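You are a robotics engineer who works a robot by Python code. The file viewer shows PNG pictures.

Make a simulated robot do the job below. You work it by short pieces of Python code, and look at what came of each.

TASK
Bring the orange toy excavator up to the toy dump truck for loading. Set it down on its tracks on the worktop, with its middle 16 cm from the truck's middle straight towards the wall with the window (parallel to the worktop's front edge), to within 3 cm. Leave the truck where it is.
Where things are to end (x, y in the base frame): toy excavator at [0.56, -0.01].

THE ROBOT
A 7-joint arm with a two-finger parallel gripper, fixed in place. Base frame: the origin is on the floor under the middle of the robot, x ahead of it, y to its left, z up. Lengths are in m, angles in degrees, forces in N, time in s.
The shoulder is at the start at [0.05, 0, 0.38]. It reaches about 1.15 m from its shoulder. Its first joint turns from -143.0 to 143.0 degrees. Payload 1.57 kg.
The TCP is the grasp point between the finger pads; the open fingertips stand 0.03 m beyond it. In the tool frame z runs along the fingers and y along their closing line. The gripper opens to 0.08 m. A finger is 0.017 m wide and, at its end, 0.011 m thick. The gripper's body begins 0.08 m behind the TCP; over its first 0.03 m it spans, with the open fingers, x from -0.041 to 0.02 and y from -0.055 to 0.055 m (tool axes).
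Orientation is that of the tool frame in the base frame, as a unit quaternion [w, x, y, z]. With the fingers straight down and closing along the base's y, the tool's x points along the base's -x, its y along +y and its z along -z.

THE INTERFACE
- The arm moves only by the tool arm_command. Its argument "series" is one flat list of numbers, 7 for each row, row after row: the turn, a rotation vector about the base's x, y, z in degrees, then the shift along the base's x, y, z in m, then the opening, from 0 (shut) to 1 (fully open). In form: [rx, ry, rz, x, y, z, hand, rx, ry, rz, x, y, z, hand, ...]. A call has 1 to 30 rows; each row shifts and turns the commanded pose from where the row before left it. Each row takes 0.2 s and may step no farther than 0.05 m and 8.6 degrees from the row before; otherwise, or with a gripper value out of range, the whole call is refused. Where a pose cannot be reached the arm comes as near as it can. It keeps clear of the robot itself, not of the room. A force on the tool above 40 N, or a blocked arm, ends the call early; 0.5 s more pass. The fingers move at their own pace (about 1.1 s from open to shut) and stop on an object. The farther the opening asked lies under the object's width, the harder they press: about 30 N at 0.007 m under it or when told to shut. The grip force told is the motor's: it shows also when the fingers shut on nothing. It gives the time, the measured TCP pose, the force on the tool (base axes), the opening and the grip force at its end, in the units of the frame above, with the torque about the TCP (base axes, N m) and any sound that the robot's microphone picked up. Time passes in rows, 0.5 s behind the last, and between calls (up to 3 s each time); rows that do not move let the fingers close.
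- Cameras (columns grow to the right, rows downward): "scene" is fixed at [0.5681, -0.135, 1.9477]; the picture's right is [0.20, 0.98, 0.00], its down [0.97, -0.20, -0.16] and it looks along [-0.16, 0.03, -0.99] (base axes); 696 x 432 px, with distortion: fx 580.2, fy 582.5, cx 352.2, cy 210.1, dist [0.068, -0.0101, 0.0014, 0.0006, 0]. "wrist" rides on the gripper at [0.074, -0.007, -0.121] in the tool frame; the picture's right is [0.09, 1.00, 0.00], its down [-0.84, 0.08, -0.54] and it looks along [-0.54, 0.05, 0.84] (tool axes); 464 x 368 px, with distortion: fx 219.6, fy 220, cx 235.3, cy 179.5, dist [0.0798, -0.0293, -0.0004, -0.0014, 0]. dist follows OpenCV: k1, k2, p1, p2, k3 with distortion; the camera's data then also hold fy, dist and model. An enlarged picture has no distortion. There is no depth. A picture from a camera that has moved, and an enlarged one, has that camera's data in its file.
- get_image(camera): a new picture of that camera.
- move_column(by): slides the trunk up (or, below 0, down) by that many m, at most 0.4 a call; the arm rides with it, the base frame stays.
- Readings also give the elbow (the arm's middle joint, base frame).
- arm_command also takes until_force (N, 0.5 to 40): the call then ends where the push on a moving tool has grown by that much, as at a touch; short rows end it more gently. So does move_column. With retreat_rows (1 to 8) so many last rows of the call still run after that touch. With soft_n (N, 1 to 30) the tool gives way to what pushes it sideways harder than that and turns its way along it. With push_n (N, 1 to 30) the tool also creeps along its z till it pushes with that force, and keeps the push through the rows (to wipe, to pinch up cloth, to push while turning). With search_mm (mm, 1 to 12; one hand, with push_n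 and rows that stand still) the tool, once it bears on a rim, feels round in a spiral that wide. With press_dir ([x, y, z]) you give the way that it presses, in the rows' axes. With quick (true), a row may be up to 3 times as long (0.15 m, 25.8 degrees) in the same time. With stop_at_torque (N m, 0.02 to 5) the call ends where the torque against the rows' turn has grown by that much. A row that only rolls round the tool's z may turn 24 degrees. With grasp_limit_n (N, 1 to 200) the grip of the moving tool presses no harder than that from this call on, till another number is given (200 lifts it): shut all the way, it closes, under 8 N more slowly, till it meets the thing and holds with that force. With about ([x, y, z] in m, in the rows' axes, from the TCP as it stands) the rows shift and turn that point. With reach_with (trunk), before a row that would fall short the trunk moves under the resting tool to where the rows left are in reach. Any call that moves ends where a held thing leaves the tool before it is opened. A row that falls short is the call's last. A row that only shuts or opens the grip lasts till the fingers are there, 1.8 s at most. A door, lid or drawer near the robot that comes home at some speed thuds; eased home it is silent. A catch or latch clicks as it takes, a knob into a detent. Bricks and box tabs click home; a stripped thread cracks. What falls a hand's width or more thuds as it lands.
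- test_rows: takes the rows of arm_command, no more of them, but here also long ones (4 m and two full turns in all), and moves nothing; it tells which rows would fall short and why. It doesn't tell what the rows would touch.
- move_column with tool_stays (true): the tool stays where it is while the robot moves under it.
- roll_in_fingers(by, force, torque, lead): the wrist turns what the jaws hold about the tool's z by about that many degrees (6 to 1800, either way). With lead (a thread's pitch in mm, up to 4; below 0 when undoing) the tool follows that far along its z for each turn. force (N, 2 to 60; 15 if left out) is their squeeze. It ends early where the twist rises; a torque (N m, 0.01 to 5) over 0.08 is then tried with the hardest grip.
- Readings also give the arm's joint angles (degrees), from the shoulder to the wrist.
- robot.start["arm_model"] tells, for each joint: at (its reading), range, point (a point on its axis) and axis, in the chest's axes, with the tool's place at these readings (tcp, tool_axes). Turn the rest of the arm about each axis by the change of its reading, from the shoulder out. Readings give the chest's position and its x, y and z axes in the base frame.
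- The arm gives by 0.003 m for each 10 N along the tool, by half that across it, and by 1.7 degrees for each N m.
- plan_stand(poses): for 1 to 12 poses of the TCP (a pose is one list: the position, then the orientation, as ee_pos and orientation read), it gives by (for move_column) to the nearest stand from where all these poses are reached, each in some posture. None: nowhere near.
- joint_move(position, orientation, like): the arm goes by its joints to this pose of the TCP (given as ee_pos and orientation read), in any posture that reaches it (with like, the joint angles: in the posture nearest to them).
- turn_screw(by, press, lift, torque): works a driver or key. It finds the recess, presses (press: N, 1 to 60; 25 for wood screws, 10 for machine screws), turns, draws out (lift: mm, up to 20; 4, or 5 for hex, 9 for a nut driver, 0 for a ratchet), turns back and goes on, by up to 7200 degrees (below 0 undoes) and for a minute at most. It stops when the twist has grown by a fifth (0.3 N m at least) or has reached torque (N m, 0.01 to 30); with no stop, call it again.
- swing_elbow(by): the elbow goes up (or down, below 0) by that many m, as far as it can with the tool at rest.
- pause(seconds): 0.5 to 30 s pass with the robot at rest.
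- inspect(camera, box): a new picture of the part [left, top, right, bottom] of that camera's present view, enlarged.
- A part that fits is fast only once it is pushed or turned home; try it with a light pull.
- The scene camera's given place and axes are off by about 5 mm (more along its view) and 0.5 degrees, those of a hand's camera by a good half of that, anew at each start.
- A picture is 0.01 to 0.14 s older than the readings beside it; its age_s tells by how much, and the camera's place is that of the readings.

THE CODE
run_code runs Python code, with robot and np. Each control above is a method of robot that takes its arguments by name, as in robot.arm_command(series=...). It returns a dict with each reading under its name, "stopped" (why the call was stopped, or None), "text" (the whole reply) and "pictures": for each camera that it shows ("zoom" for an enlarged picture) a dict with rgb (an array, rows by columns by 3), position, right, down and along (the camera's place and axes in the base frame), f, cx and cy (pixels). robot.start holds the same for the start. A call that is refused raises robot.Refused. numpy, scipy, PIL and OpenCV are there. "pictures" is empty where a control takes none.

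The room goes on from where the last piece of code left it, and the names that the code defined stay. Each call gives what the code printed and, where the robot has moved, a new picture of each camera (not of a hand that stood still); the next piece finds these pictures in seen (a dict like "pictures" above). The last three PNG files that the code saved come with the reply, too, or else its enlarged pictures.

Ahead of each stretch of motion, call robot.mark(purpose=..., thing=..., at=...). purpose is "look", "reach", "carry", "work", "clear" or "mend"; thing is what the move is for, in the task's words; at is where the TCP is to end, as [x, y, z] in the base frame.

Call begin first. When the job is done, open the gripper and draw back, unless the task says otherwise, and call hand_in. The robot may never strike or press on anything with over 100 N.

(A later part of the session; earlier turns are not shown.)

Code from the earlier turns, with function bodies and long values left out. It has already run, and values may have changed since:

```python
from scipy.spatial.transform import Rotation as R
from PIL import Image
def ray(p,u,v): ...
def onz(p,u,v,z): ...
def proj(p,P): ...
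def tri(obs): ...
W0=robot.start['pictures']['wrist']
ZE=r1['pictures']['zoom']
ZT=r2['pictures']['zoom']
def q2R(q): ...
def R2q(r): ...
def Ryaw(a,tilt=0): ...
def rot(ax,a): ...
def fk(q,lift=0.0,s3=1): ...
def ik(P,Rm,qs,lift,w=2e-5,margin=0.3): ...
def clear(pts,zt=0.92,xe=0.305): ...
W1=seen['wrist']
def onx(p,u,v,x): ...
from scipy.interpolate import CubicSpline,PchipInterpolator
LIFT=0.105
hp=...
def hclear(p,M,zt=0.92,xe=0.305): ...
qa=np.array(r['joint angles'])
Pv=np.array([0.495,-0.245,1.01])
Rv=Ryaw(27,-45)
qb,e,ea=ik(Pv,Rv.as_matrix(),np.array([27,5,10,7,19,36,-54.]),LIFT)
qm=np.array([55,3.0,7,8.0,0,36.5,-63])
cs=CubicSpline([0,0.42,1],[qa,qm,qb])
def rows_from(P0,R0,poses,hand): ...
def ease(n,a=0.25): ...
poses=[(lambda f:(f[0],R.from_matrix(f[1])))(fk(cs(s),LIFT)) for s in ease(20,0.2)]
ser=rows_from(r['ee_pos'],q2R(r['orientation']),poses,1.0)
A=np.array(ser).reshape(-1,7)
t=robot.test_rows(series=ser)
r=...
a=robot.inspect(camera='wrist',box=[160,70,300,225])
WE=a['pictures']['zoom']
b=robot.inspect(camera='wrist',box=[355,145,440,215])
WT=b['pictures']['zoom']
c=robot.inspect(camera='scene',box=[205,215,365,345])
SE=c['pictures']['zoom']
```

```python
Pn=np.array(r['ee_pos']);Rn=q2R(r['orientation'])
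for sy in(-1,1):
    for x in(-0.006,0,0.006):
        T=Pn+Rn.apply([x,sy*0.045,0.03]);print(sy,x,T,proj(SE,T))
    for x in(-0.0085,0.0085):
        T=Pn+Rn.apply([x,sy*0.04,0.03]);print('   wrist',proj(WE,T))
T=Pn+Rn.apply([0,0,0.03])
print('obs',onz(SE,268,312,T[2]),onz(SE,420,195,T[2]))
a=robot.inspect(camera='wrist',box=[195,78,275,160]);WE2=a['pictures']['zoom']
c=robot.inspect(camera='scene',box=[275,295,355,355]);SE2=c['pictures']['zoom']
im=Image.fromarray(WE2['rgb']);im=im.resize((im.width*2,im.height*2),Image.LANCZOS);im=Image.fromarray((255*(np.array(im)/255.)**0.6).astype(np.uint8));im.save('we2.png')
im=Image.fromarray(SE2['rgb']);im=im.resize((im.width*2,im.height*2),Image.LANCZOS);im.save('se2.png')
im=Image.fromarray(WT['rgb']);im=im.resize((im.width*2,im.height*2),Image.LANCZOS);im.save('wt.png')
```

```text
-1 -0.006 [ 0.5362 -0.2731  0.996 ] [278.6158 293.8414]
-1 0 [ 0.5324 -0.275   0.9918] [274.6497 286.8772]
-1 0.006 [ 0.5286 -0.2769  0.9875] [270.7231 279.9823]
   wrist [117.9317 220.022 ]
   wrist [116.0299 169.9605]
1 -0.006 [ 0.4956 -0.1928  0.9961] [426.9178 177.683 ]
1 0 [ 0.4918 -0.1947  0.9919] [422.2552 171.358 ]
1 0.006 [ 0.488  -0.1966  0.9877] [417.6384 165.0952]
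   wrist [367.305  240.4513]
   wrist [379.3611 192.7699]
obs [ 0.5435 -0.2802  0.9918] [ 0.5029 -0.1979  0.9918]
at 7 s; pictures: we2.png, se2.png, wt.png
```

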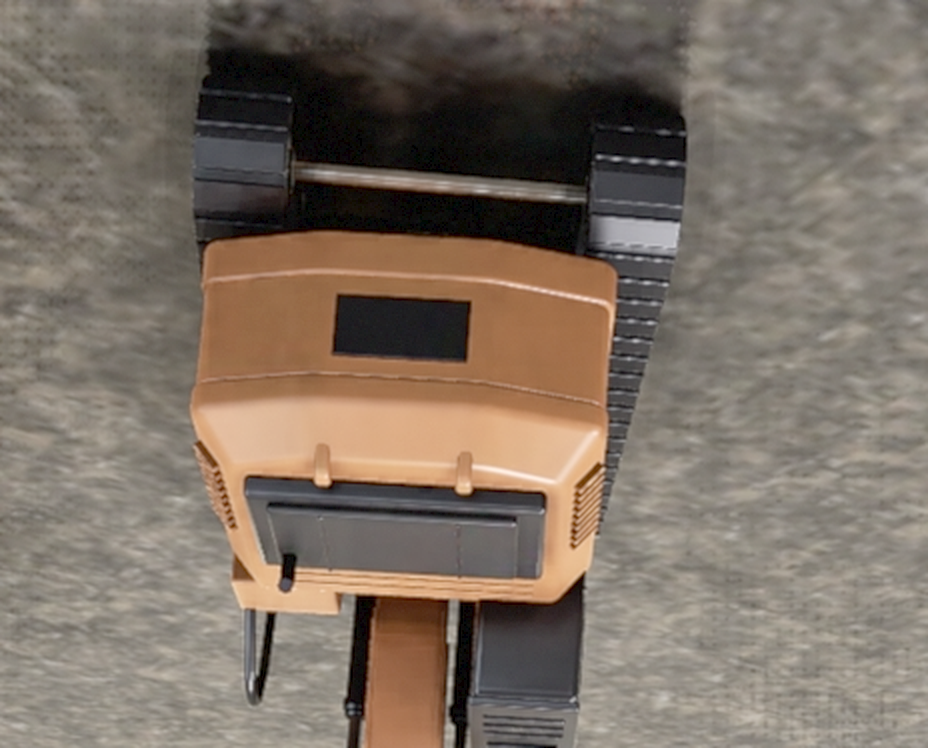

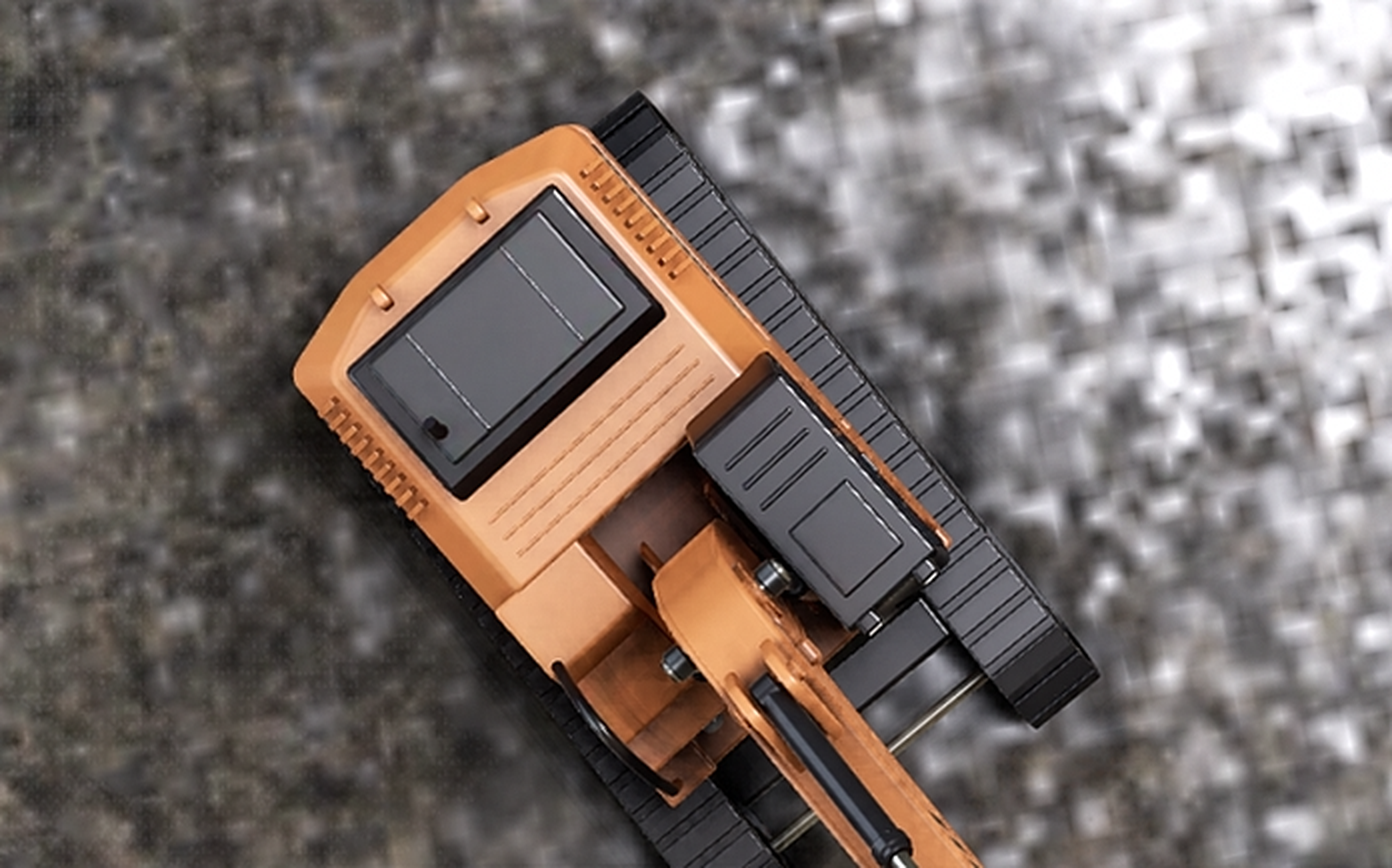

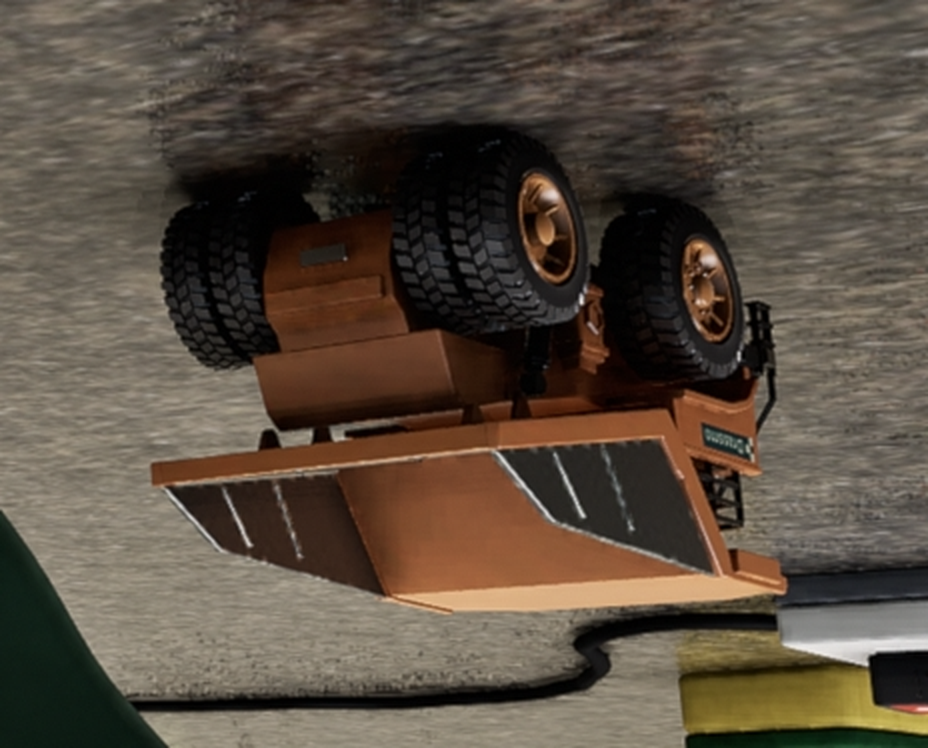

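```python
def shifted(p,d):
    q=dict(p);q['position']=np.array(p['position'])+d;return q
pairs={'hingeL':((322,465),(381,298)),'hingeR':((464,472),(477,210)),'covL':((246,480),(348,372)),'covR':((545,493),(553,185)),'exh':((286,585),(437,430)),'trackR':((685,165),(640,92)),'cabR':((578,703),(778,372)),'cabL':((470,697),(692,448))}
tp={'rear+x':((152,475),(229,323)),'rear-x':((497,435),(193,174)),'canopy':((785,590),(467,121)),'wall+x':((385,597),(436,280)),'wall-x':((722,574),(401,137))}
for off in ([0,0,0],[-0.009,0.005,0]):
    print('off',off)
    for k,(w,s) in pairs.items():
        P,e=tri([(WE2,w[0]/2,w[1]/2),(shifted(SE2,off),s[0]/2,s[1]/2)]);print(' ',k,P,round(e[0]*2,4))
    for k,(w,s) in tp.items():
        P,e=tri([(WT,w[0]/2,w[1]/2),(shifted(ZT,off),*s)]);print(' ',k,P,round(e[0]*2,4))
for z in (.89,.9,.91,.92):
    print(z,'track bottom',onz(WE2,245/2,75/2,z),onz(WE2,640/2,105/2,z),'wheel',onz(WT,500/2,128/2,z),onz(WT,670/2,196/2,z))
```

```text
off [0, 0, 0]
  hingeL [ 0.563  -0.2318  0.9499] 0.0085
  hingeR [ 0.555  -0.2189  0.9499] 0.009
  covL [ 0.5707 -0.237   0.9503] 0.0082
  covR [ 0.5536 -0.2097  0.9502] 0.0095
  exh [ 0.579  -0.2275  0.9576] 0.0082
  trackR [ 0.544  -0.2003  0.9117] 0.0102
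  cabR [ 0.5794 -0.1874  0.9626] 0.0097
  cabL [ 0.5861 -0.1987  0.9627] 0.0091
  rear+x [0.6098 0.0941 0.958 ] 0.0141
  rear-x [0.5569 0.0934 0.958 ] 0.0145
  canopy [0.5571 0.1875 0.9705] 0.016
  wall+x [0.6083 0.1639 0.9709] 0.0153
  wall-x [0.5576 0.164  0.9706] 0.0169
off [-0.009, 0.005, 0]
  hingeL [ 0.5559 -0.2303  0.9521] 0.0
  hingeR [ 0.5482 -0.2176  0.952 ] 0.0002
  covL [ 0.5634 -0.2356  0.9526] 0.0001
  covR [ 0.5471 -0.2083  0.9521] 0.0004
  exh [ 0.5718 -0.2261  0.9595] 0.0002
  trackR [ 0.5378 -0.1989  0.9142] 0.0008
  cabR [ 0.5729 -0.1862  0.964 ] 0.0005
  cabL [ 0.5794 -0.1975  0.9641] 0.0002
  rear+x [0.6052 0.0963 0.9585] 0.0038
  rear-x [0.5525 0.0961 0.9584] 0.0043
  canopy [0.5528 0.1904 0.9709] 0.0059
  wall+x [0.6039 0.1664 0.9714] 0.0051
  wall-x [0.5533 0.1669 0.971 ] 0.0067
0.89 track bottom [ 0.5847 -0.2321  0.89  ] [ 0.5611 -0.1893  0.89  ] wheel [0.5721 0.1585 0.89  ] [0.5711 0.2212 0.89  ]
0.9 track bottom [ 0.5711 -0.2373  0.9   ] [ 0.5489 -0.1973  0.9   ] wheel [0.5592 0.128  0.9   ] [0.5583 0.1866 0.9   ]
0.91 track bottom [ 0.5574 -0.2426  0.91  ] [ 0.5368 -0.2054  0.91  ] wheel [0.5464 0.0975 0.91  ] [0.5456 0.152  0.91  ]
0.92 track bottom [ 0.5437 -0.2479  0.92  ] [ 0.5247 -0.2134  0.92  ] wheel [0.5336 0.0669 0.92  ] [0.5328 0.1174 0.92  ]
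at 7 s; pictures: none, as the robot has not moved
```

```python
OFF=np.array([-0.009,0.005,0])
s2=shifted(SE2,OFF);ze=shifted(ZE,OFF);zt=shifted(ZT,OFF)
g=lambda u,v,z:onz(s2,u/2,v/2,z)
ang=lambda a,b:np.degrees(np.arctan2(b[1]-a[1],b[0]-a[0]))
bR0,bR1,bL0,bL1=g(590,130,.943),g(772,338,.943),g(297,387,.943),g(552,675,.943)
print('body',bR0,bR1,bL0,bL1,ang(bR0,bR1),ang(bL0,bL1),np.linalg.norm(bR0-bL0))
t0,t1=g(640,92,.915),g(1098,678,.915);print('track',t0,t1,ang(t0,t1))
yaw=(ang(bR0,bR1)+ang(bL0,bL1))/2;u=np.array([np.cos(np.radians(yaw)),np.sin(np.radians(yaw)),0]);n=np.array([-u[1],u[0],0])
O=(bR0+bL0)/2;O[2]=0
loc=lambda P:np.array([(P-O)@u,(P-O)@n,P[2]])
print('yaw',yaw,'O',O)
for k,P in dict(rear=g(405,228,.94),t0=t0,t1=t1,tL=onz(ze,321,310,.915),boxL=g(552,675,.945),bk1=onz(ze,481,361,.92),bk2=onz(ze,446,394,.92),tip=onz(ze,462,388,.98)).items(): print(k,P,loc(P))
print('boom tip',tri([(WE,224,356),(ze,462,386)]))
print('truck',[onz(zt,*p) for p in [(193,174,.958),(229,323,.958),(493,147,.971),(515,236,.971)]])
```

```text
body [ 0.5418 -0.2038  0.943 ] [ 0.5694 -0.1875  0.943 ] [ 0.564  -0.2427  0.943 ] [ 0.602  -0.2197  0.943 ] 30.5042528368354 31.14451456938021 0.044738851955079116
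track [ 0.538  -0.1992  0.915 ] [ 0.6164 -0.1587  0.915 ] 27.30691186288085
yaw 30.824383703107806 O [ 0.5529 -0.2233  0.    ]
rear [ 0.5485 -0.2273  0.94  ] [-0.0058 -0.0013  0.94  ]
t0 [ 0.538  -0.1992  0.915 ] [-0.0004  0.0283  0.915 ]
t1 [ 0.6164 -0.1587  0.915 ] [0.0876 0.0229 0.915 ]
tL [ 0.64  -0.205  0.915] [ 0.0842 -0.0289  0.915 ]
boxL [ 0.6019 -0.2195  0.945 ] [ 0.044  -0.0219  0.945 ]
bk1 [ 0.6709 -0.1472  0.92  ] [0.1403 0.0048 0.92  ]
bk2 [ 0.6803 -0.163   0.92  ] [ 0.1403 -0.0136  0.92  ]
tip [ 0.6723 -0.1549  0.98  ] [ 0.1376 -0.0025  0.98  ]
boom tip (array([ 0.6663, -0.1545,  1.0306]), [0.0011914843915797422, 0.001191484391579924])
truck [array([0.5544, 0.0952, 0.958 ]), array([0.6068, 0.0954, 0.958 ]), array([0.566 , 0.1959, 0.971 ]), array([0.597 , 0.1956, 0.971 ])]
at 7 s; pictures: none, as the robot has not moved
```

```python
from scipy.spatial.transform import Slerp
Rg=Ryaw(yaw,-40);zg=Rg.apply([0,0,1])
Pg=O+0.023*u+np.array([0,0,0.955])
Ppre=Pg-0.035*zg
robot.mark(purpose='reach',thing='orange toy excavator',at=[float(x) for x in Pg])
P0=np.array(r['ee_pos']);R0=q2R(r['orientation'])
sl=Slerp([0,1],R.concatenate([R0,Rg]))
ctrl=Ppre-0.015*zg
poses=[((1-s)**2*P0+2*s*(1-s)*ctrl+s*s*Ppre,sl(min(s,1))) for s in (0.08,0.22,0.4,0.6,0.8,1.0)]
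ser=rows_from(P0,R0,poses,1.0)
t=robot.test_rows(series=ser);print(t['text'],Pg,Ppre)
if 'would fall short' not in t['text']:
    r=robot.arm_command(series=ser);print(r['text'])
    a=robot.inspect(camera='wrist',box=[150,70,320,220]);WE3=a['pictures']['zoom']
    c=robot.inspect(camera='scene',box=[255,265,365,385]);SE3=c['pictures']['zoom']
    im=Image.fromarray(WE3['rgb']);im=im.resize((im.width*2,im.height*2),Image.LANCZOS);im=Image.fromarray((255*(np.array(im)/255.)**0.6).astype(np.uint8));im.save('we3.png')
    im=Image.fromarray(SE3['rgb']);im=im.resize((im.width*2,im.height*2),Image.LANCZOS);im.save('se3.png')
```

```text
every row is in reach [ 0.5726 -0.2115  0.955 ] [ 0.5533 -0.223   0.9818]
time_s: 9.2
ee_pos: [0.5525, -0.2237, 0.9806]
orientation: [0.331, -0.25, 0.905, 0.091]
force: [-0.3, -0.7, -0.7]
torque: [0.0, 0.02, -0.01]
gripper_width: 0.0799
grasp_force: 0.2
joint angles: [24.9, 8.7, 8.8, 4.6, 22.6, 38.3, -53.1]
elbow: [0.2345, -0.1946, 1.067]
joints allow a turn about the tool's z of: [220.0, -120.0]
trunk travel left (down, up): [-0.205, 0.005]
chest position: [0.0008, -0.0005, 0.5695]
chest axes: [[1.0, 0.0, -0.0011], [0.0, 1.0, 0.0004], [0.0011, -0.0004, 1.0]]
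at 9 s; pictures: scene, wrist, we3.png, se3.png
```

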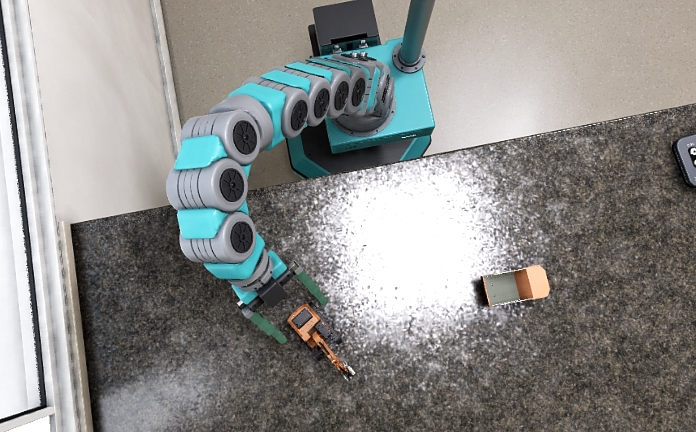

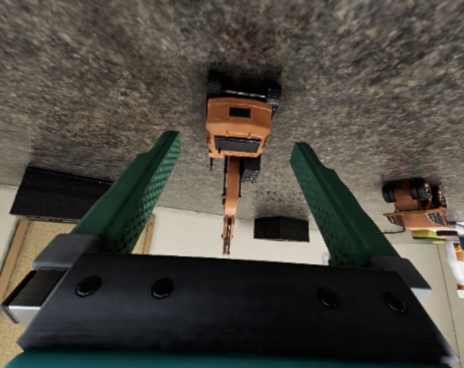

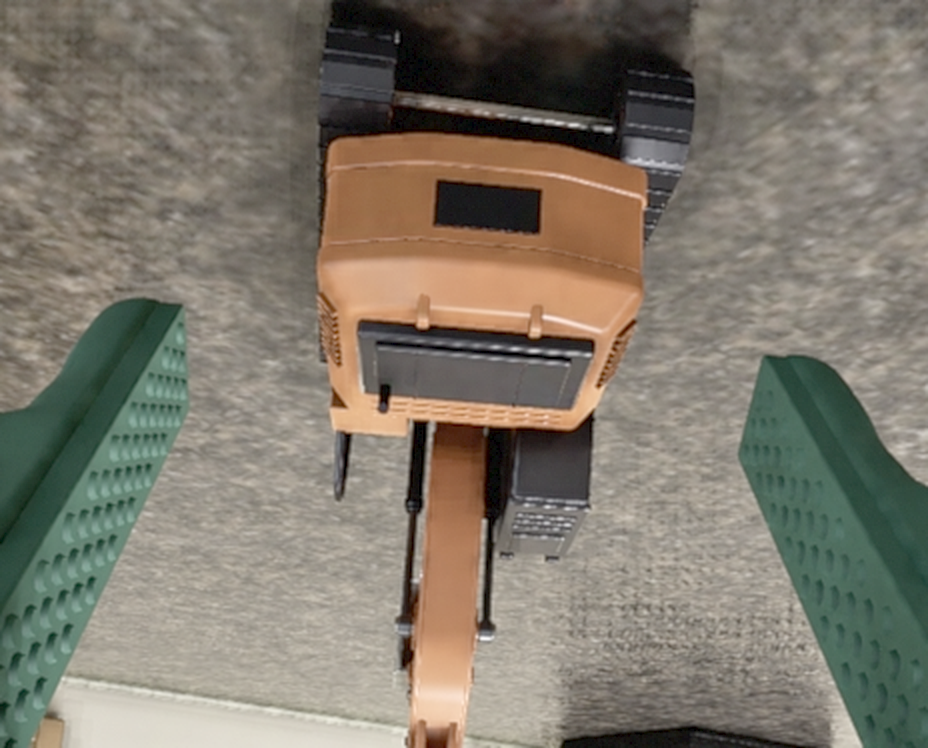

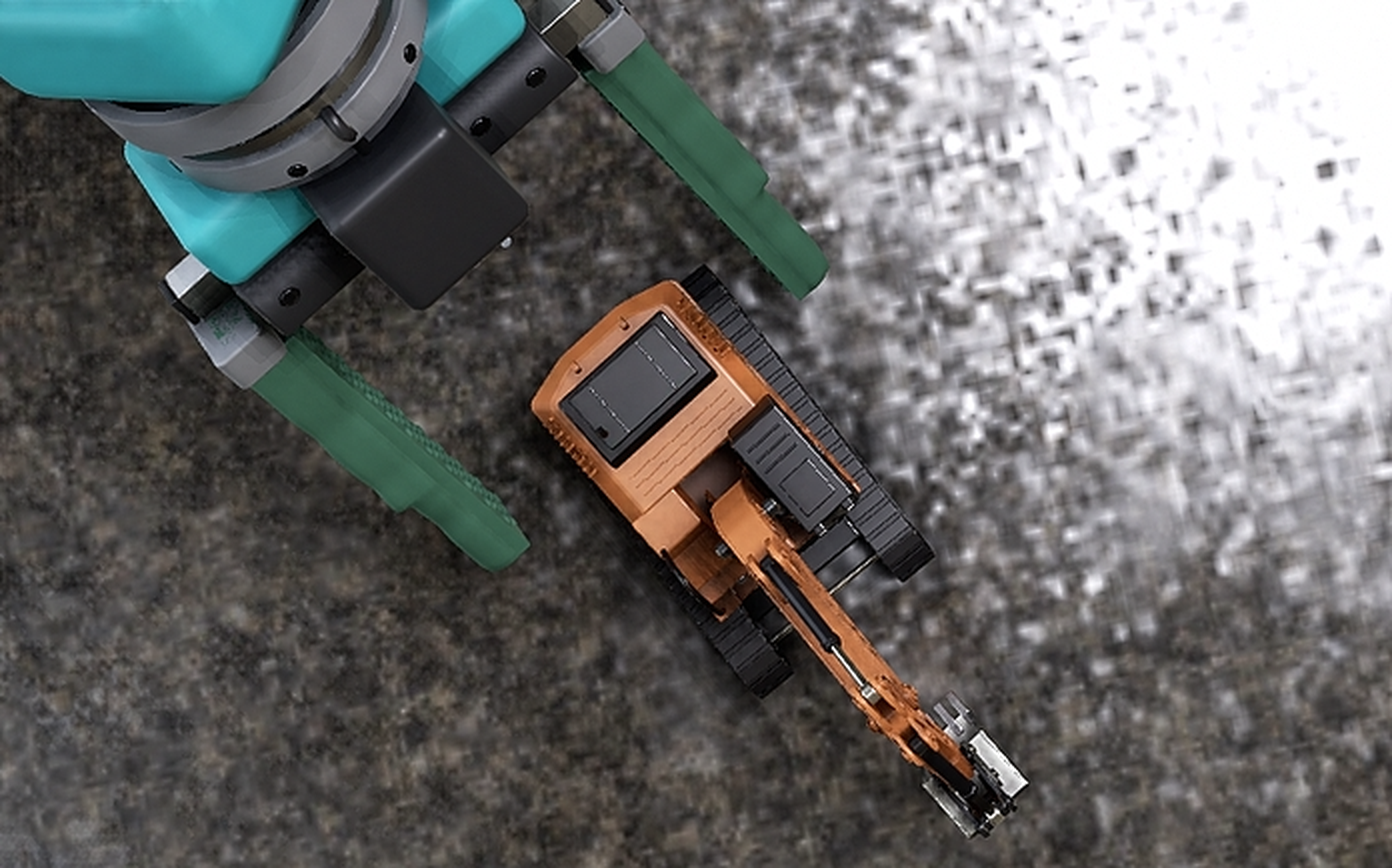

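```python
W3=seen['wrist'];s3=shifted(SE3,OFF)
pairs={'tipL':((188,412),(528,545)),'tipR':((739,456),(803,298)),'hingeL':((423,312),(577,369)),'hingeR':((536,322),(625,323)),'covL':((359,322),(560,403)),'covR':((592,340),(662,311)),'exh':((384,408),(602,432)),'trackR':((694,105),(703,265)),'cabR':((588,505),(775,408))}
for k,(w,s) in pairs.items():
    P,e=tri([(WE3,w[0]/2,w[1]/2),(s3,s[0]/2,s[1]/2)]);print(' ',k,P,loc(P),round(e[0]*2,4))
Pn=np.array(r['ee_pos']);Rn=q2R(r['orientation'])
for sy in(-1,1):
    for x in(-0.0085,0.0085): print(sy,x,loc(Pn+Rn.apply([x,sy*0.04,0.03])))
for k,w2,w3 in [('hingeL',(322,465),(423,312)),('hingeR',(464,472),(536,322)),('plate',(337,295),(437,180)),('plate2',(467,361),(540,233)),('axleR',(588,194),(615,128)),('axleL',(295,172),(395,98))]:
    P,e=tri([(WE2,w2[0]/2,w2[1]/2),(WE3,w3[0]/2,w3[1]/2)]);print(k,loc(P),e[0])
def ons(p,uu,vv,s):
    o,d=ray(p,uu,vv);return o+d*(s-(o-O)@u)/(d@u)
print('body bottom',loc(ons(WE3,490/2,137/2,-0.005)),'shoulder',loc(ons(WE3,490/2,262/2,-0.005)),'axle',loc(ons(WE3,505/2,113/2,0.007)))
```

```text
tipL [ 0.5928 -0.2471  0.9599] [ 0.0221 -0.041   0.9599] 0.0003
  tipR [ 0.5502 -0.1749  0.9596] [0.0225 0.0428 0.9596] 0.0018
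  hingeL [ 0.5561 -0.2296  0.952 ] [-0.0004 -0.0071  0.952 ] 0.0009
  hingeR [ 0.5479 -0.2167  0.9523] [-0.0009  0.0081  0.9523] 0.0011
  covL [ 0.5631 -0.2351  0.9526] [ 0.0028 -0.0154  0.9526] 0.0002
  covR [ 0.5469 -0.2078  0.9523] [0.0028 0.0163 0.9523] 0.0013
  exh [ 0.5712 -0.2258  0.9599] [ 0.0144 -0.0116  0.9599] 0.0007
  trackR [ 0.5372 -0.1987  0.915 ] [-0.0009  0.0291  0.915 ] 0.0025
  cabR [ 0.5733 -0.1855  0.9644] [0.0369 0.0219 0.9644] 0.0018
-1 -0.0085 [ 0.0253 -0.0402  0.9632]
-1 0.0085 [ 0.0123 -0.0402  0.9522]
1 -0.0085 [0.0253 0.0398 0.9631]
1 0.0085 [0.0123 0.0398 0.9522]
hingeL [-0.0067 -0.0068  0.9551] 0.0003342751929074809
hingeR [-0.0076  0.0077  0.9555] 0.0004283384618572839
plate [-0.0107 -0.0063  0.9381] 0.0002726476313658237
plate2 [-0.0115  0.0073  0.945 ] 0.00026592641395652746
axleR [0.0014 0.019  0.9176] 0.0005115697428367499
axleL [ 0.0002 -0.0133  0.9174] 0.00024261972524182646
body bottom [-0.005   0.0007  0.9266] shoulder [-0.005   0.0017  0.9462] axle [0.007  0.0034 0.913 ]
at 9 s; pictures: none, as the robot has not moved
```

```python
Pg=O+0.026*u+np.array([0,0,0.9575])
robot.mark(purpose='reach',thing='orange toy excavator',at=[float(x) for x in Pg])
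P0=np.array(r['ee_pos']);R0=q2R(r['orientation'])
sl=Slerp([0,1],R.concatenate([R0,Rg]))
poses=[(P0+(Pg-P0)*s,sl(s)) for s in (0.2,0.5,0.8,1.0,1.0)]
ser=rows_from(P0,R0,poses,[1,1,0.9,0.85,0.0])
t=robot.test_rows(series=ser);print(t['text'])
if 'would fall short' not in t['text']:
    r=robot.arm_command(series=ser,grasp_limit_n=25);print(r['text'])
    a=robot.inspect(camera='wrist',box=[150,70,320,240])
    c=robot.inspect(camera='scene',box=[255,265,365,385]);SE4=c['pictures']['zoom']
```

```text
every row is in reach
time_s: 11.4
ee_pos: [0.5749, -0.2087, 0.9576]
orientation: [0.329, -0.25, 0.906, 0.093]
force: [0.3, 0.4, -0.9]
torque: [-0.02, -0.01, -0.04]
gripper_width: 0.0429
grasp_force: 23.8
joint angles: [24.3, 8.3, 8.0, 6.7, 22.0, 35.8, -54.0]
elbow: [0.2408, -0.1853, 1.0607]
joints allow a turn about the tool's z of: [220.0, -110.0]
trunk travel left (down, up): [-0.205, 0.005]
chest position: [0.0006, 0.0001, 0.5703]
chest axes: [[1.0, 0.0, -0.0012], [0.0, 1.0, 0.0004], [0.0012, -0.0004, 1.0]]
at 11 s; pictures: scene, wrist, 072_zoom.png, 073_zoom.png
```

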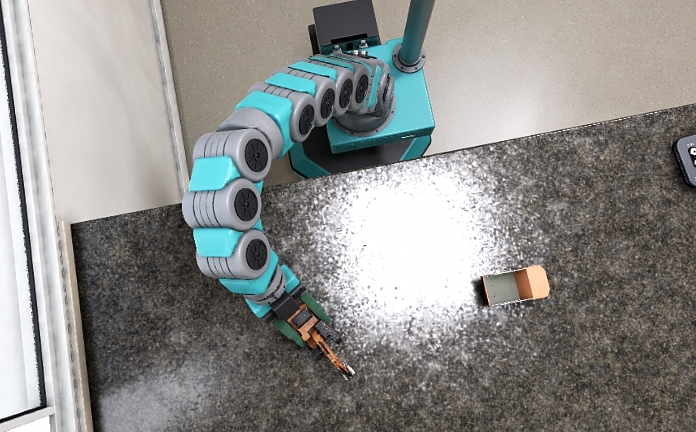

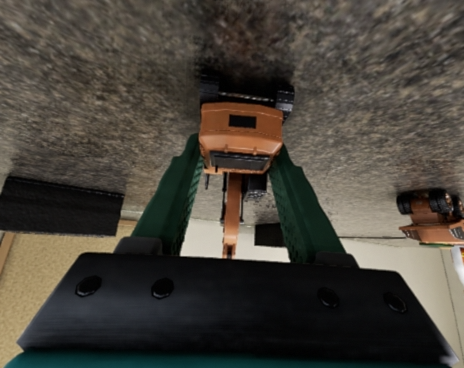

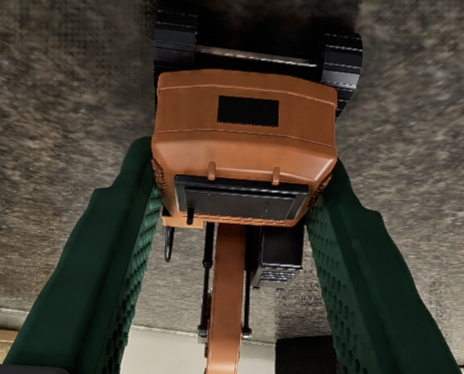

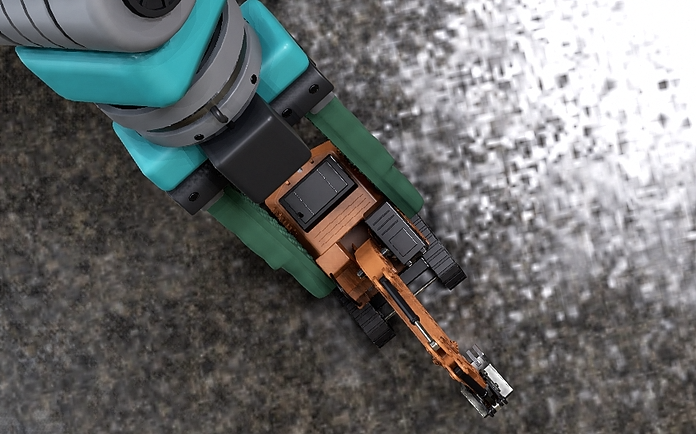

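```python
Pgr=np.array(r['ee_pos']);Rgr=q2R(r['orientation'])
Pp=Pgr+np.array([-0.041,0.183,0])
robot.mark(purpose='carry',thing='orange toy excavator',at=[float(x) for x in Pp])
up=np.array([0,0,1.])
c0,c1,c2,c3=Pgr,Pgr+0.045*up,Pp+0.045*up,Pp+0.010*up
poses=[((1-s)**3*c0+3*s*(1-s)**2*c1+3*s*s*(1-s)*c2+s**3*c3,Rgr) for s in ease(14,0.15)]
ser=rows_from(Pgr,Rgr,poses,0.0)
print(np.array([p for p,_ in poses]))
t=robot.test_rows(series=ser);print(t['text'])
if 'would fall short' not in t['text']:
    r=robot.arm_command(series=ser);print(r['text'])
    a=robot.inspect(camera='wrist',box=[150,70,320,240])
    c=robot.inspect(camera='scene',box=[350,220,570,370]);SE5=c['pictures']['zoom']
```

```text
[[ 0.5749 -0.2085  0.9602]
 [ 0.5742 -0.2054  0.9675]
 [ 0.572  -0.1955  0.9762]
 [ 0.5686 -0.1805  0.9829]
 [ 0.5643 -0.1616  0.9879]
 [ 0.5595 -0.14    0.9911]
 [ 0.5544 -0.1172  0.9926]
 [ 0.5493 -0.0944  0.9924]
 [ 0.5445 -0.0728  0.9905]
 [ 0.5402 -0.0539  0.987 ]
 [ 0.5368 -0.0389  0.982 ]
 [ 0.5346 -0.029   0.9753]
 [ 0.5339 -0.0259  0.9697]
 [ 0.5339 -0.0257  0.9676]]
every row is in reach
time_s: 14.7
ee_pos: [0.5352, -0.0242, 0.9692]
orientation: [0.328, -0.25, 0.906, 0.09]
force: [-0.8, 0.6, -1.4]
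torque: [-0.02, 0.02, -0.01]
gripper_width: 0.0429
grasp_force: 23.8
joint angles: [21.0, 0.9, 0.6, 15.3, 29.3, 29.8, -45.3]
elbow: [0.1676, -0.0532, 1.1049]
joints allow a turn about the tool's z of: [230.0, -140.0]
trunk travel left (down, up): [-0.205, 0.005]
chest position: [0.0003, 0.0006, 0.5706]
chest axes: [[1.0, 0.0, -0.0007], [0.0, 1.0, -0.0006], [0.0007, 0.0006, 1.0]]
at 15 s; pictures: scene, wrist, 077_zoom.png, 078_zoom.png
```

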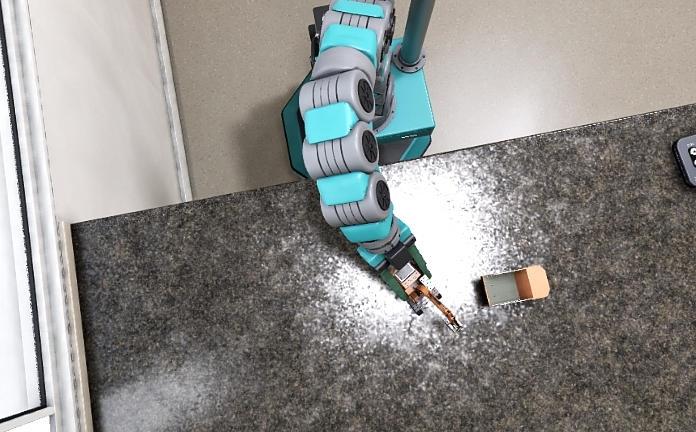

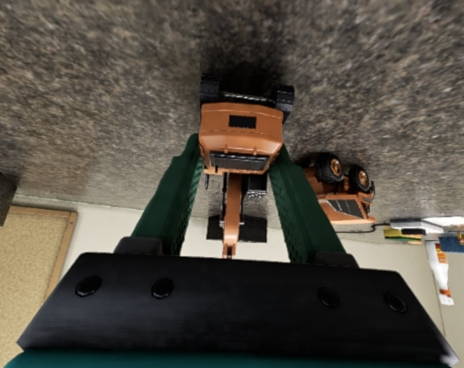

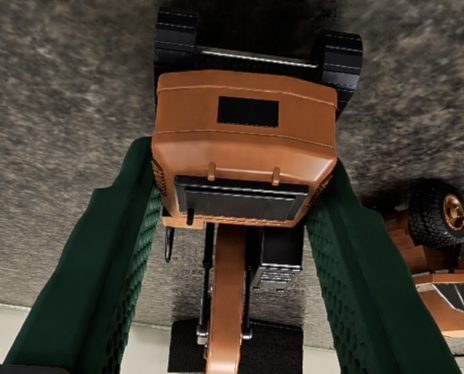

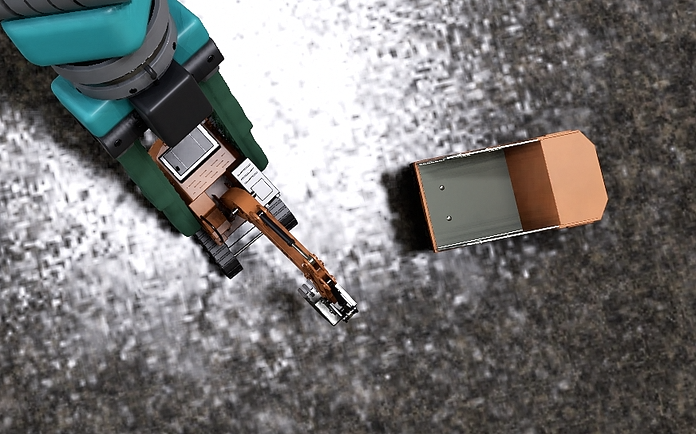

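```python
robot.mark(purpose='carry',thing='orange toy excavator',at=[float(x) for x in Pp])
r=robot.arm_command(series=[0,0,0,0,0,-0.005,0, 0,0,0,0,0,-0.004,0, 0,0,0,0,0,-0.003,0, 0,0,0,0,0,-0.002,0],until_force=3);print(r['text'],r['stopped'])
```

```text
time_s: 16.1
ee_pos: [0.5355, -0.0264, 0.9581]
orientation: [0.329, -0.249, 0.906, 0.091]
force: [-0.8, -1.2, -1.5]
torque: [-0.01, 0.03, -0.01]
gripper_width: 0.0429
grasp_force: 23.4
joint angles: [20.7, 0.6, 0.7, 16.2, 29.0, 29.0, -46.4]
elbow: [0.1658, -0.05, 1.1014]
joints allow a turn about the tool's z of: [230.0, -140.0]
trunk travel left (down, up): [-0.205, 0.005]
chest position: [0.0003, 0.0006, 0.5706]
chest axes: [[1.0, 0.0, -0.0007], [0.0, 1.0, -0.0006], [0.0007, 0.0006, 1.0]]
stopped in row 4: the force on the tool changed by as much as was asked; the commanded pose now lies on the row's line, as far along as the tool got stopped in row 4: the force on the tool changed by as much as was asked; the commanded pose now lies on the row's line, as far along as the tool got
at 16 s; pictures: scene, wrist
```

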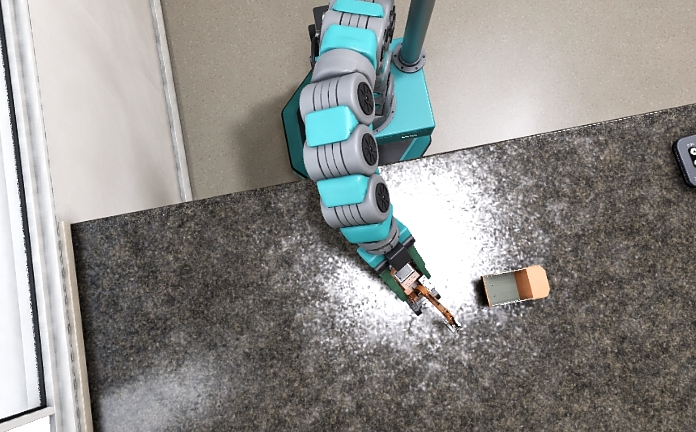

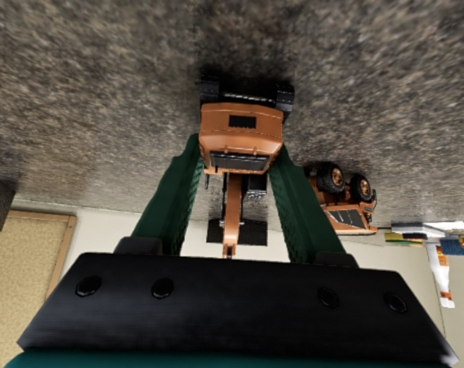

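```python
P0=np.array(r['ee_pos']);R0=q2R(r['orientation']);zb=-R0.apply([0,0,1])
Pe=P0+0.12*zb
robot.mark(purpose='clear',thing='orange toy excavator',at=[float(x) for x in Pe])
poses=[(P0,R0)]+[(P0+0.12*zb*s,R0) for s in ease(8,0.25)]
ser=rows_from(P0,R0,poses,1.0)
t=robot.test_rows(series=ser);print(t['text'])
if 'would fall short' not in t['text']:
    r=robot.arm_command(series=ser);print(r['text'])
    a=robot.inspect(camera='wrist',box=[170,40,370,200]);WE6=a['pictures']['zoom']
    c=robot.inspect(camera='scene',box=[370,230,570,355]);SE6=c['pictures']['zoom']
```

```text
every row is in reach
time_s: 20.1
ee_pos: [0.468, -0.0662, 1.049]
orientation: [0.328, -0.249, 0.907, 0.09]
force: [0.4, 0.0, -0.3]
torque: [0.0, -0.03, 0.0]
gripper_width: 0.0803
grasp_force: 0.1
joint angles: [23.8, 1.5, 3.8, 9.7, 26.7, 36.9, -41.3]
elbow: [0.1308, -0.083, 1.1245]
joints allow a turn about the tool's z of: [220.0, -140.0]
trunk travel left (down, up): [-0.205, 0.005]
chest position: [0.0001, 0.0005, 0.5706]
chest axes: [[1.0, 0.0, -0.0004], [0.0, 1.0, -0.0004], [0.0004, 0.0004, 1.0]]
at 20 s; pictures: scene, wrist, 084_zoom.png, 085_zoom.png
```

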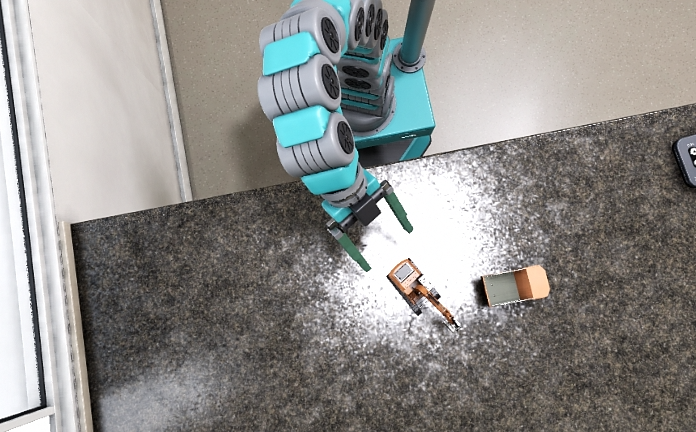

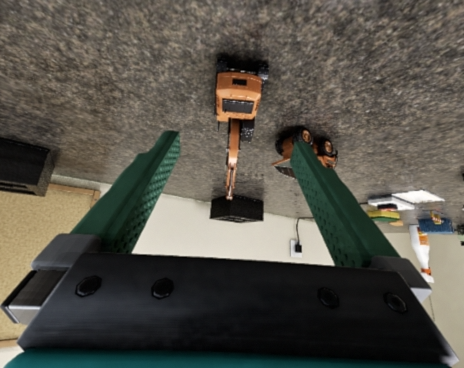

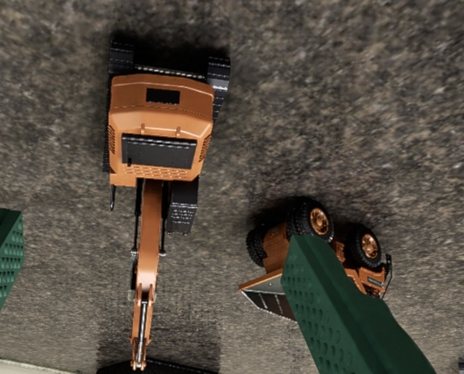

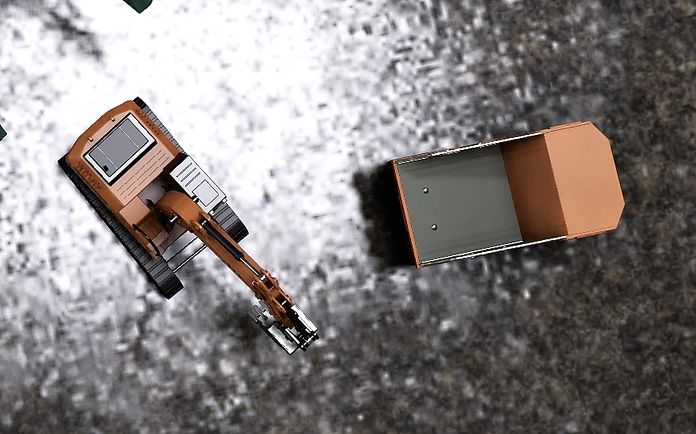

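```python
s6=shifted(SE6,OFF)
tr=np.array([onz(s6,*p,0.917) for p in [(139,97),(58,162),(168,299),(248,232)]]);tc=tr.mean(0)
rear=onz(s6,97,121,0.945);front=onz(s6,305,346,1.0);mid=(rear+front)/2
tk=np.array([onz(s6,*p) for p in [(392,161,.961),(417,267,.961),(610,141,.974),(625,205,.974)]]);tm=tk.mean(0)
print('tracks centre',tc,'whole middle',mid,'truck',tm,'diff',mid-tm)
print('truck before',np.mean([onz(zt,*p) for p in [(193,174,.961),(229,323,.961),(493,147,.974),(515,236,.974)]],0))
```

```text
tracks centre [ 0.5485 -0.0181  0.917 ] whole middle [ 0.5681 -0.0069  0.9725] truck [0.5813 0.1445 0.9675] diff [-0.0132 -0.1514  0.005 ]
truck before [0.581  0.1447 0.9675]
at 20 s; pictures: none, as the robot has not moved
```

Request:
hand_in()

```text
Handed in.
```

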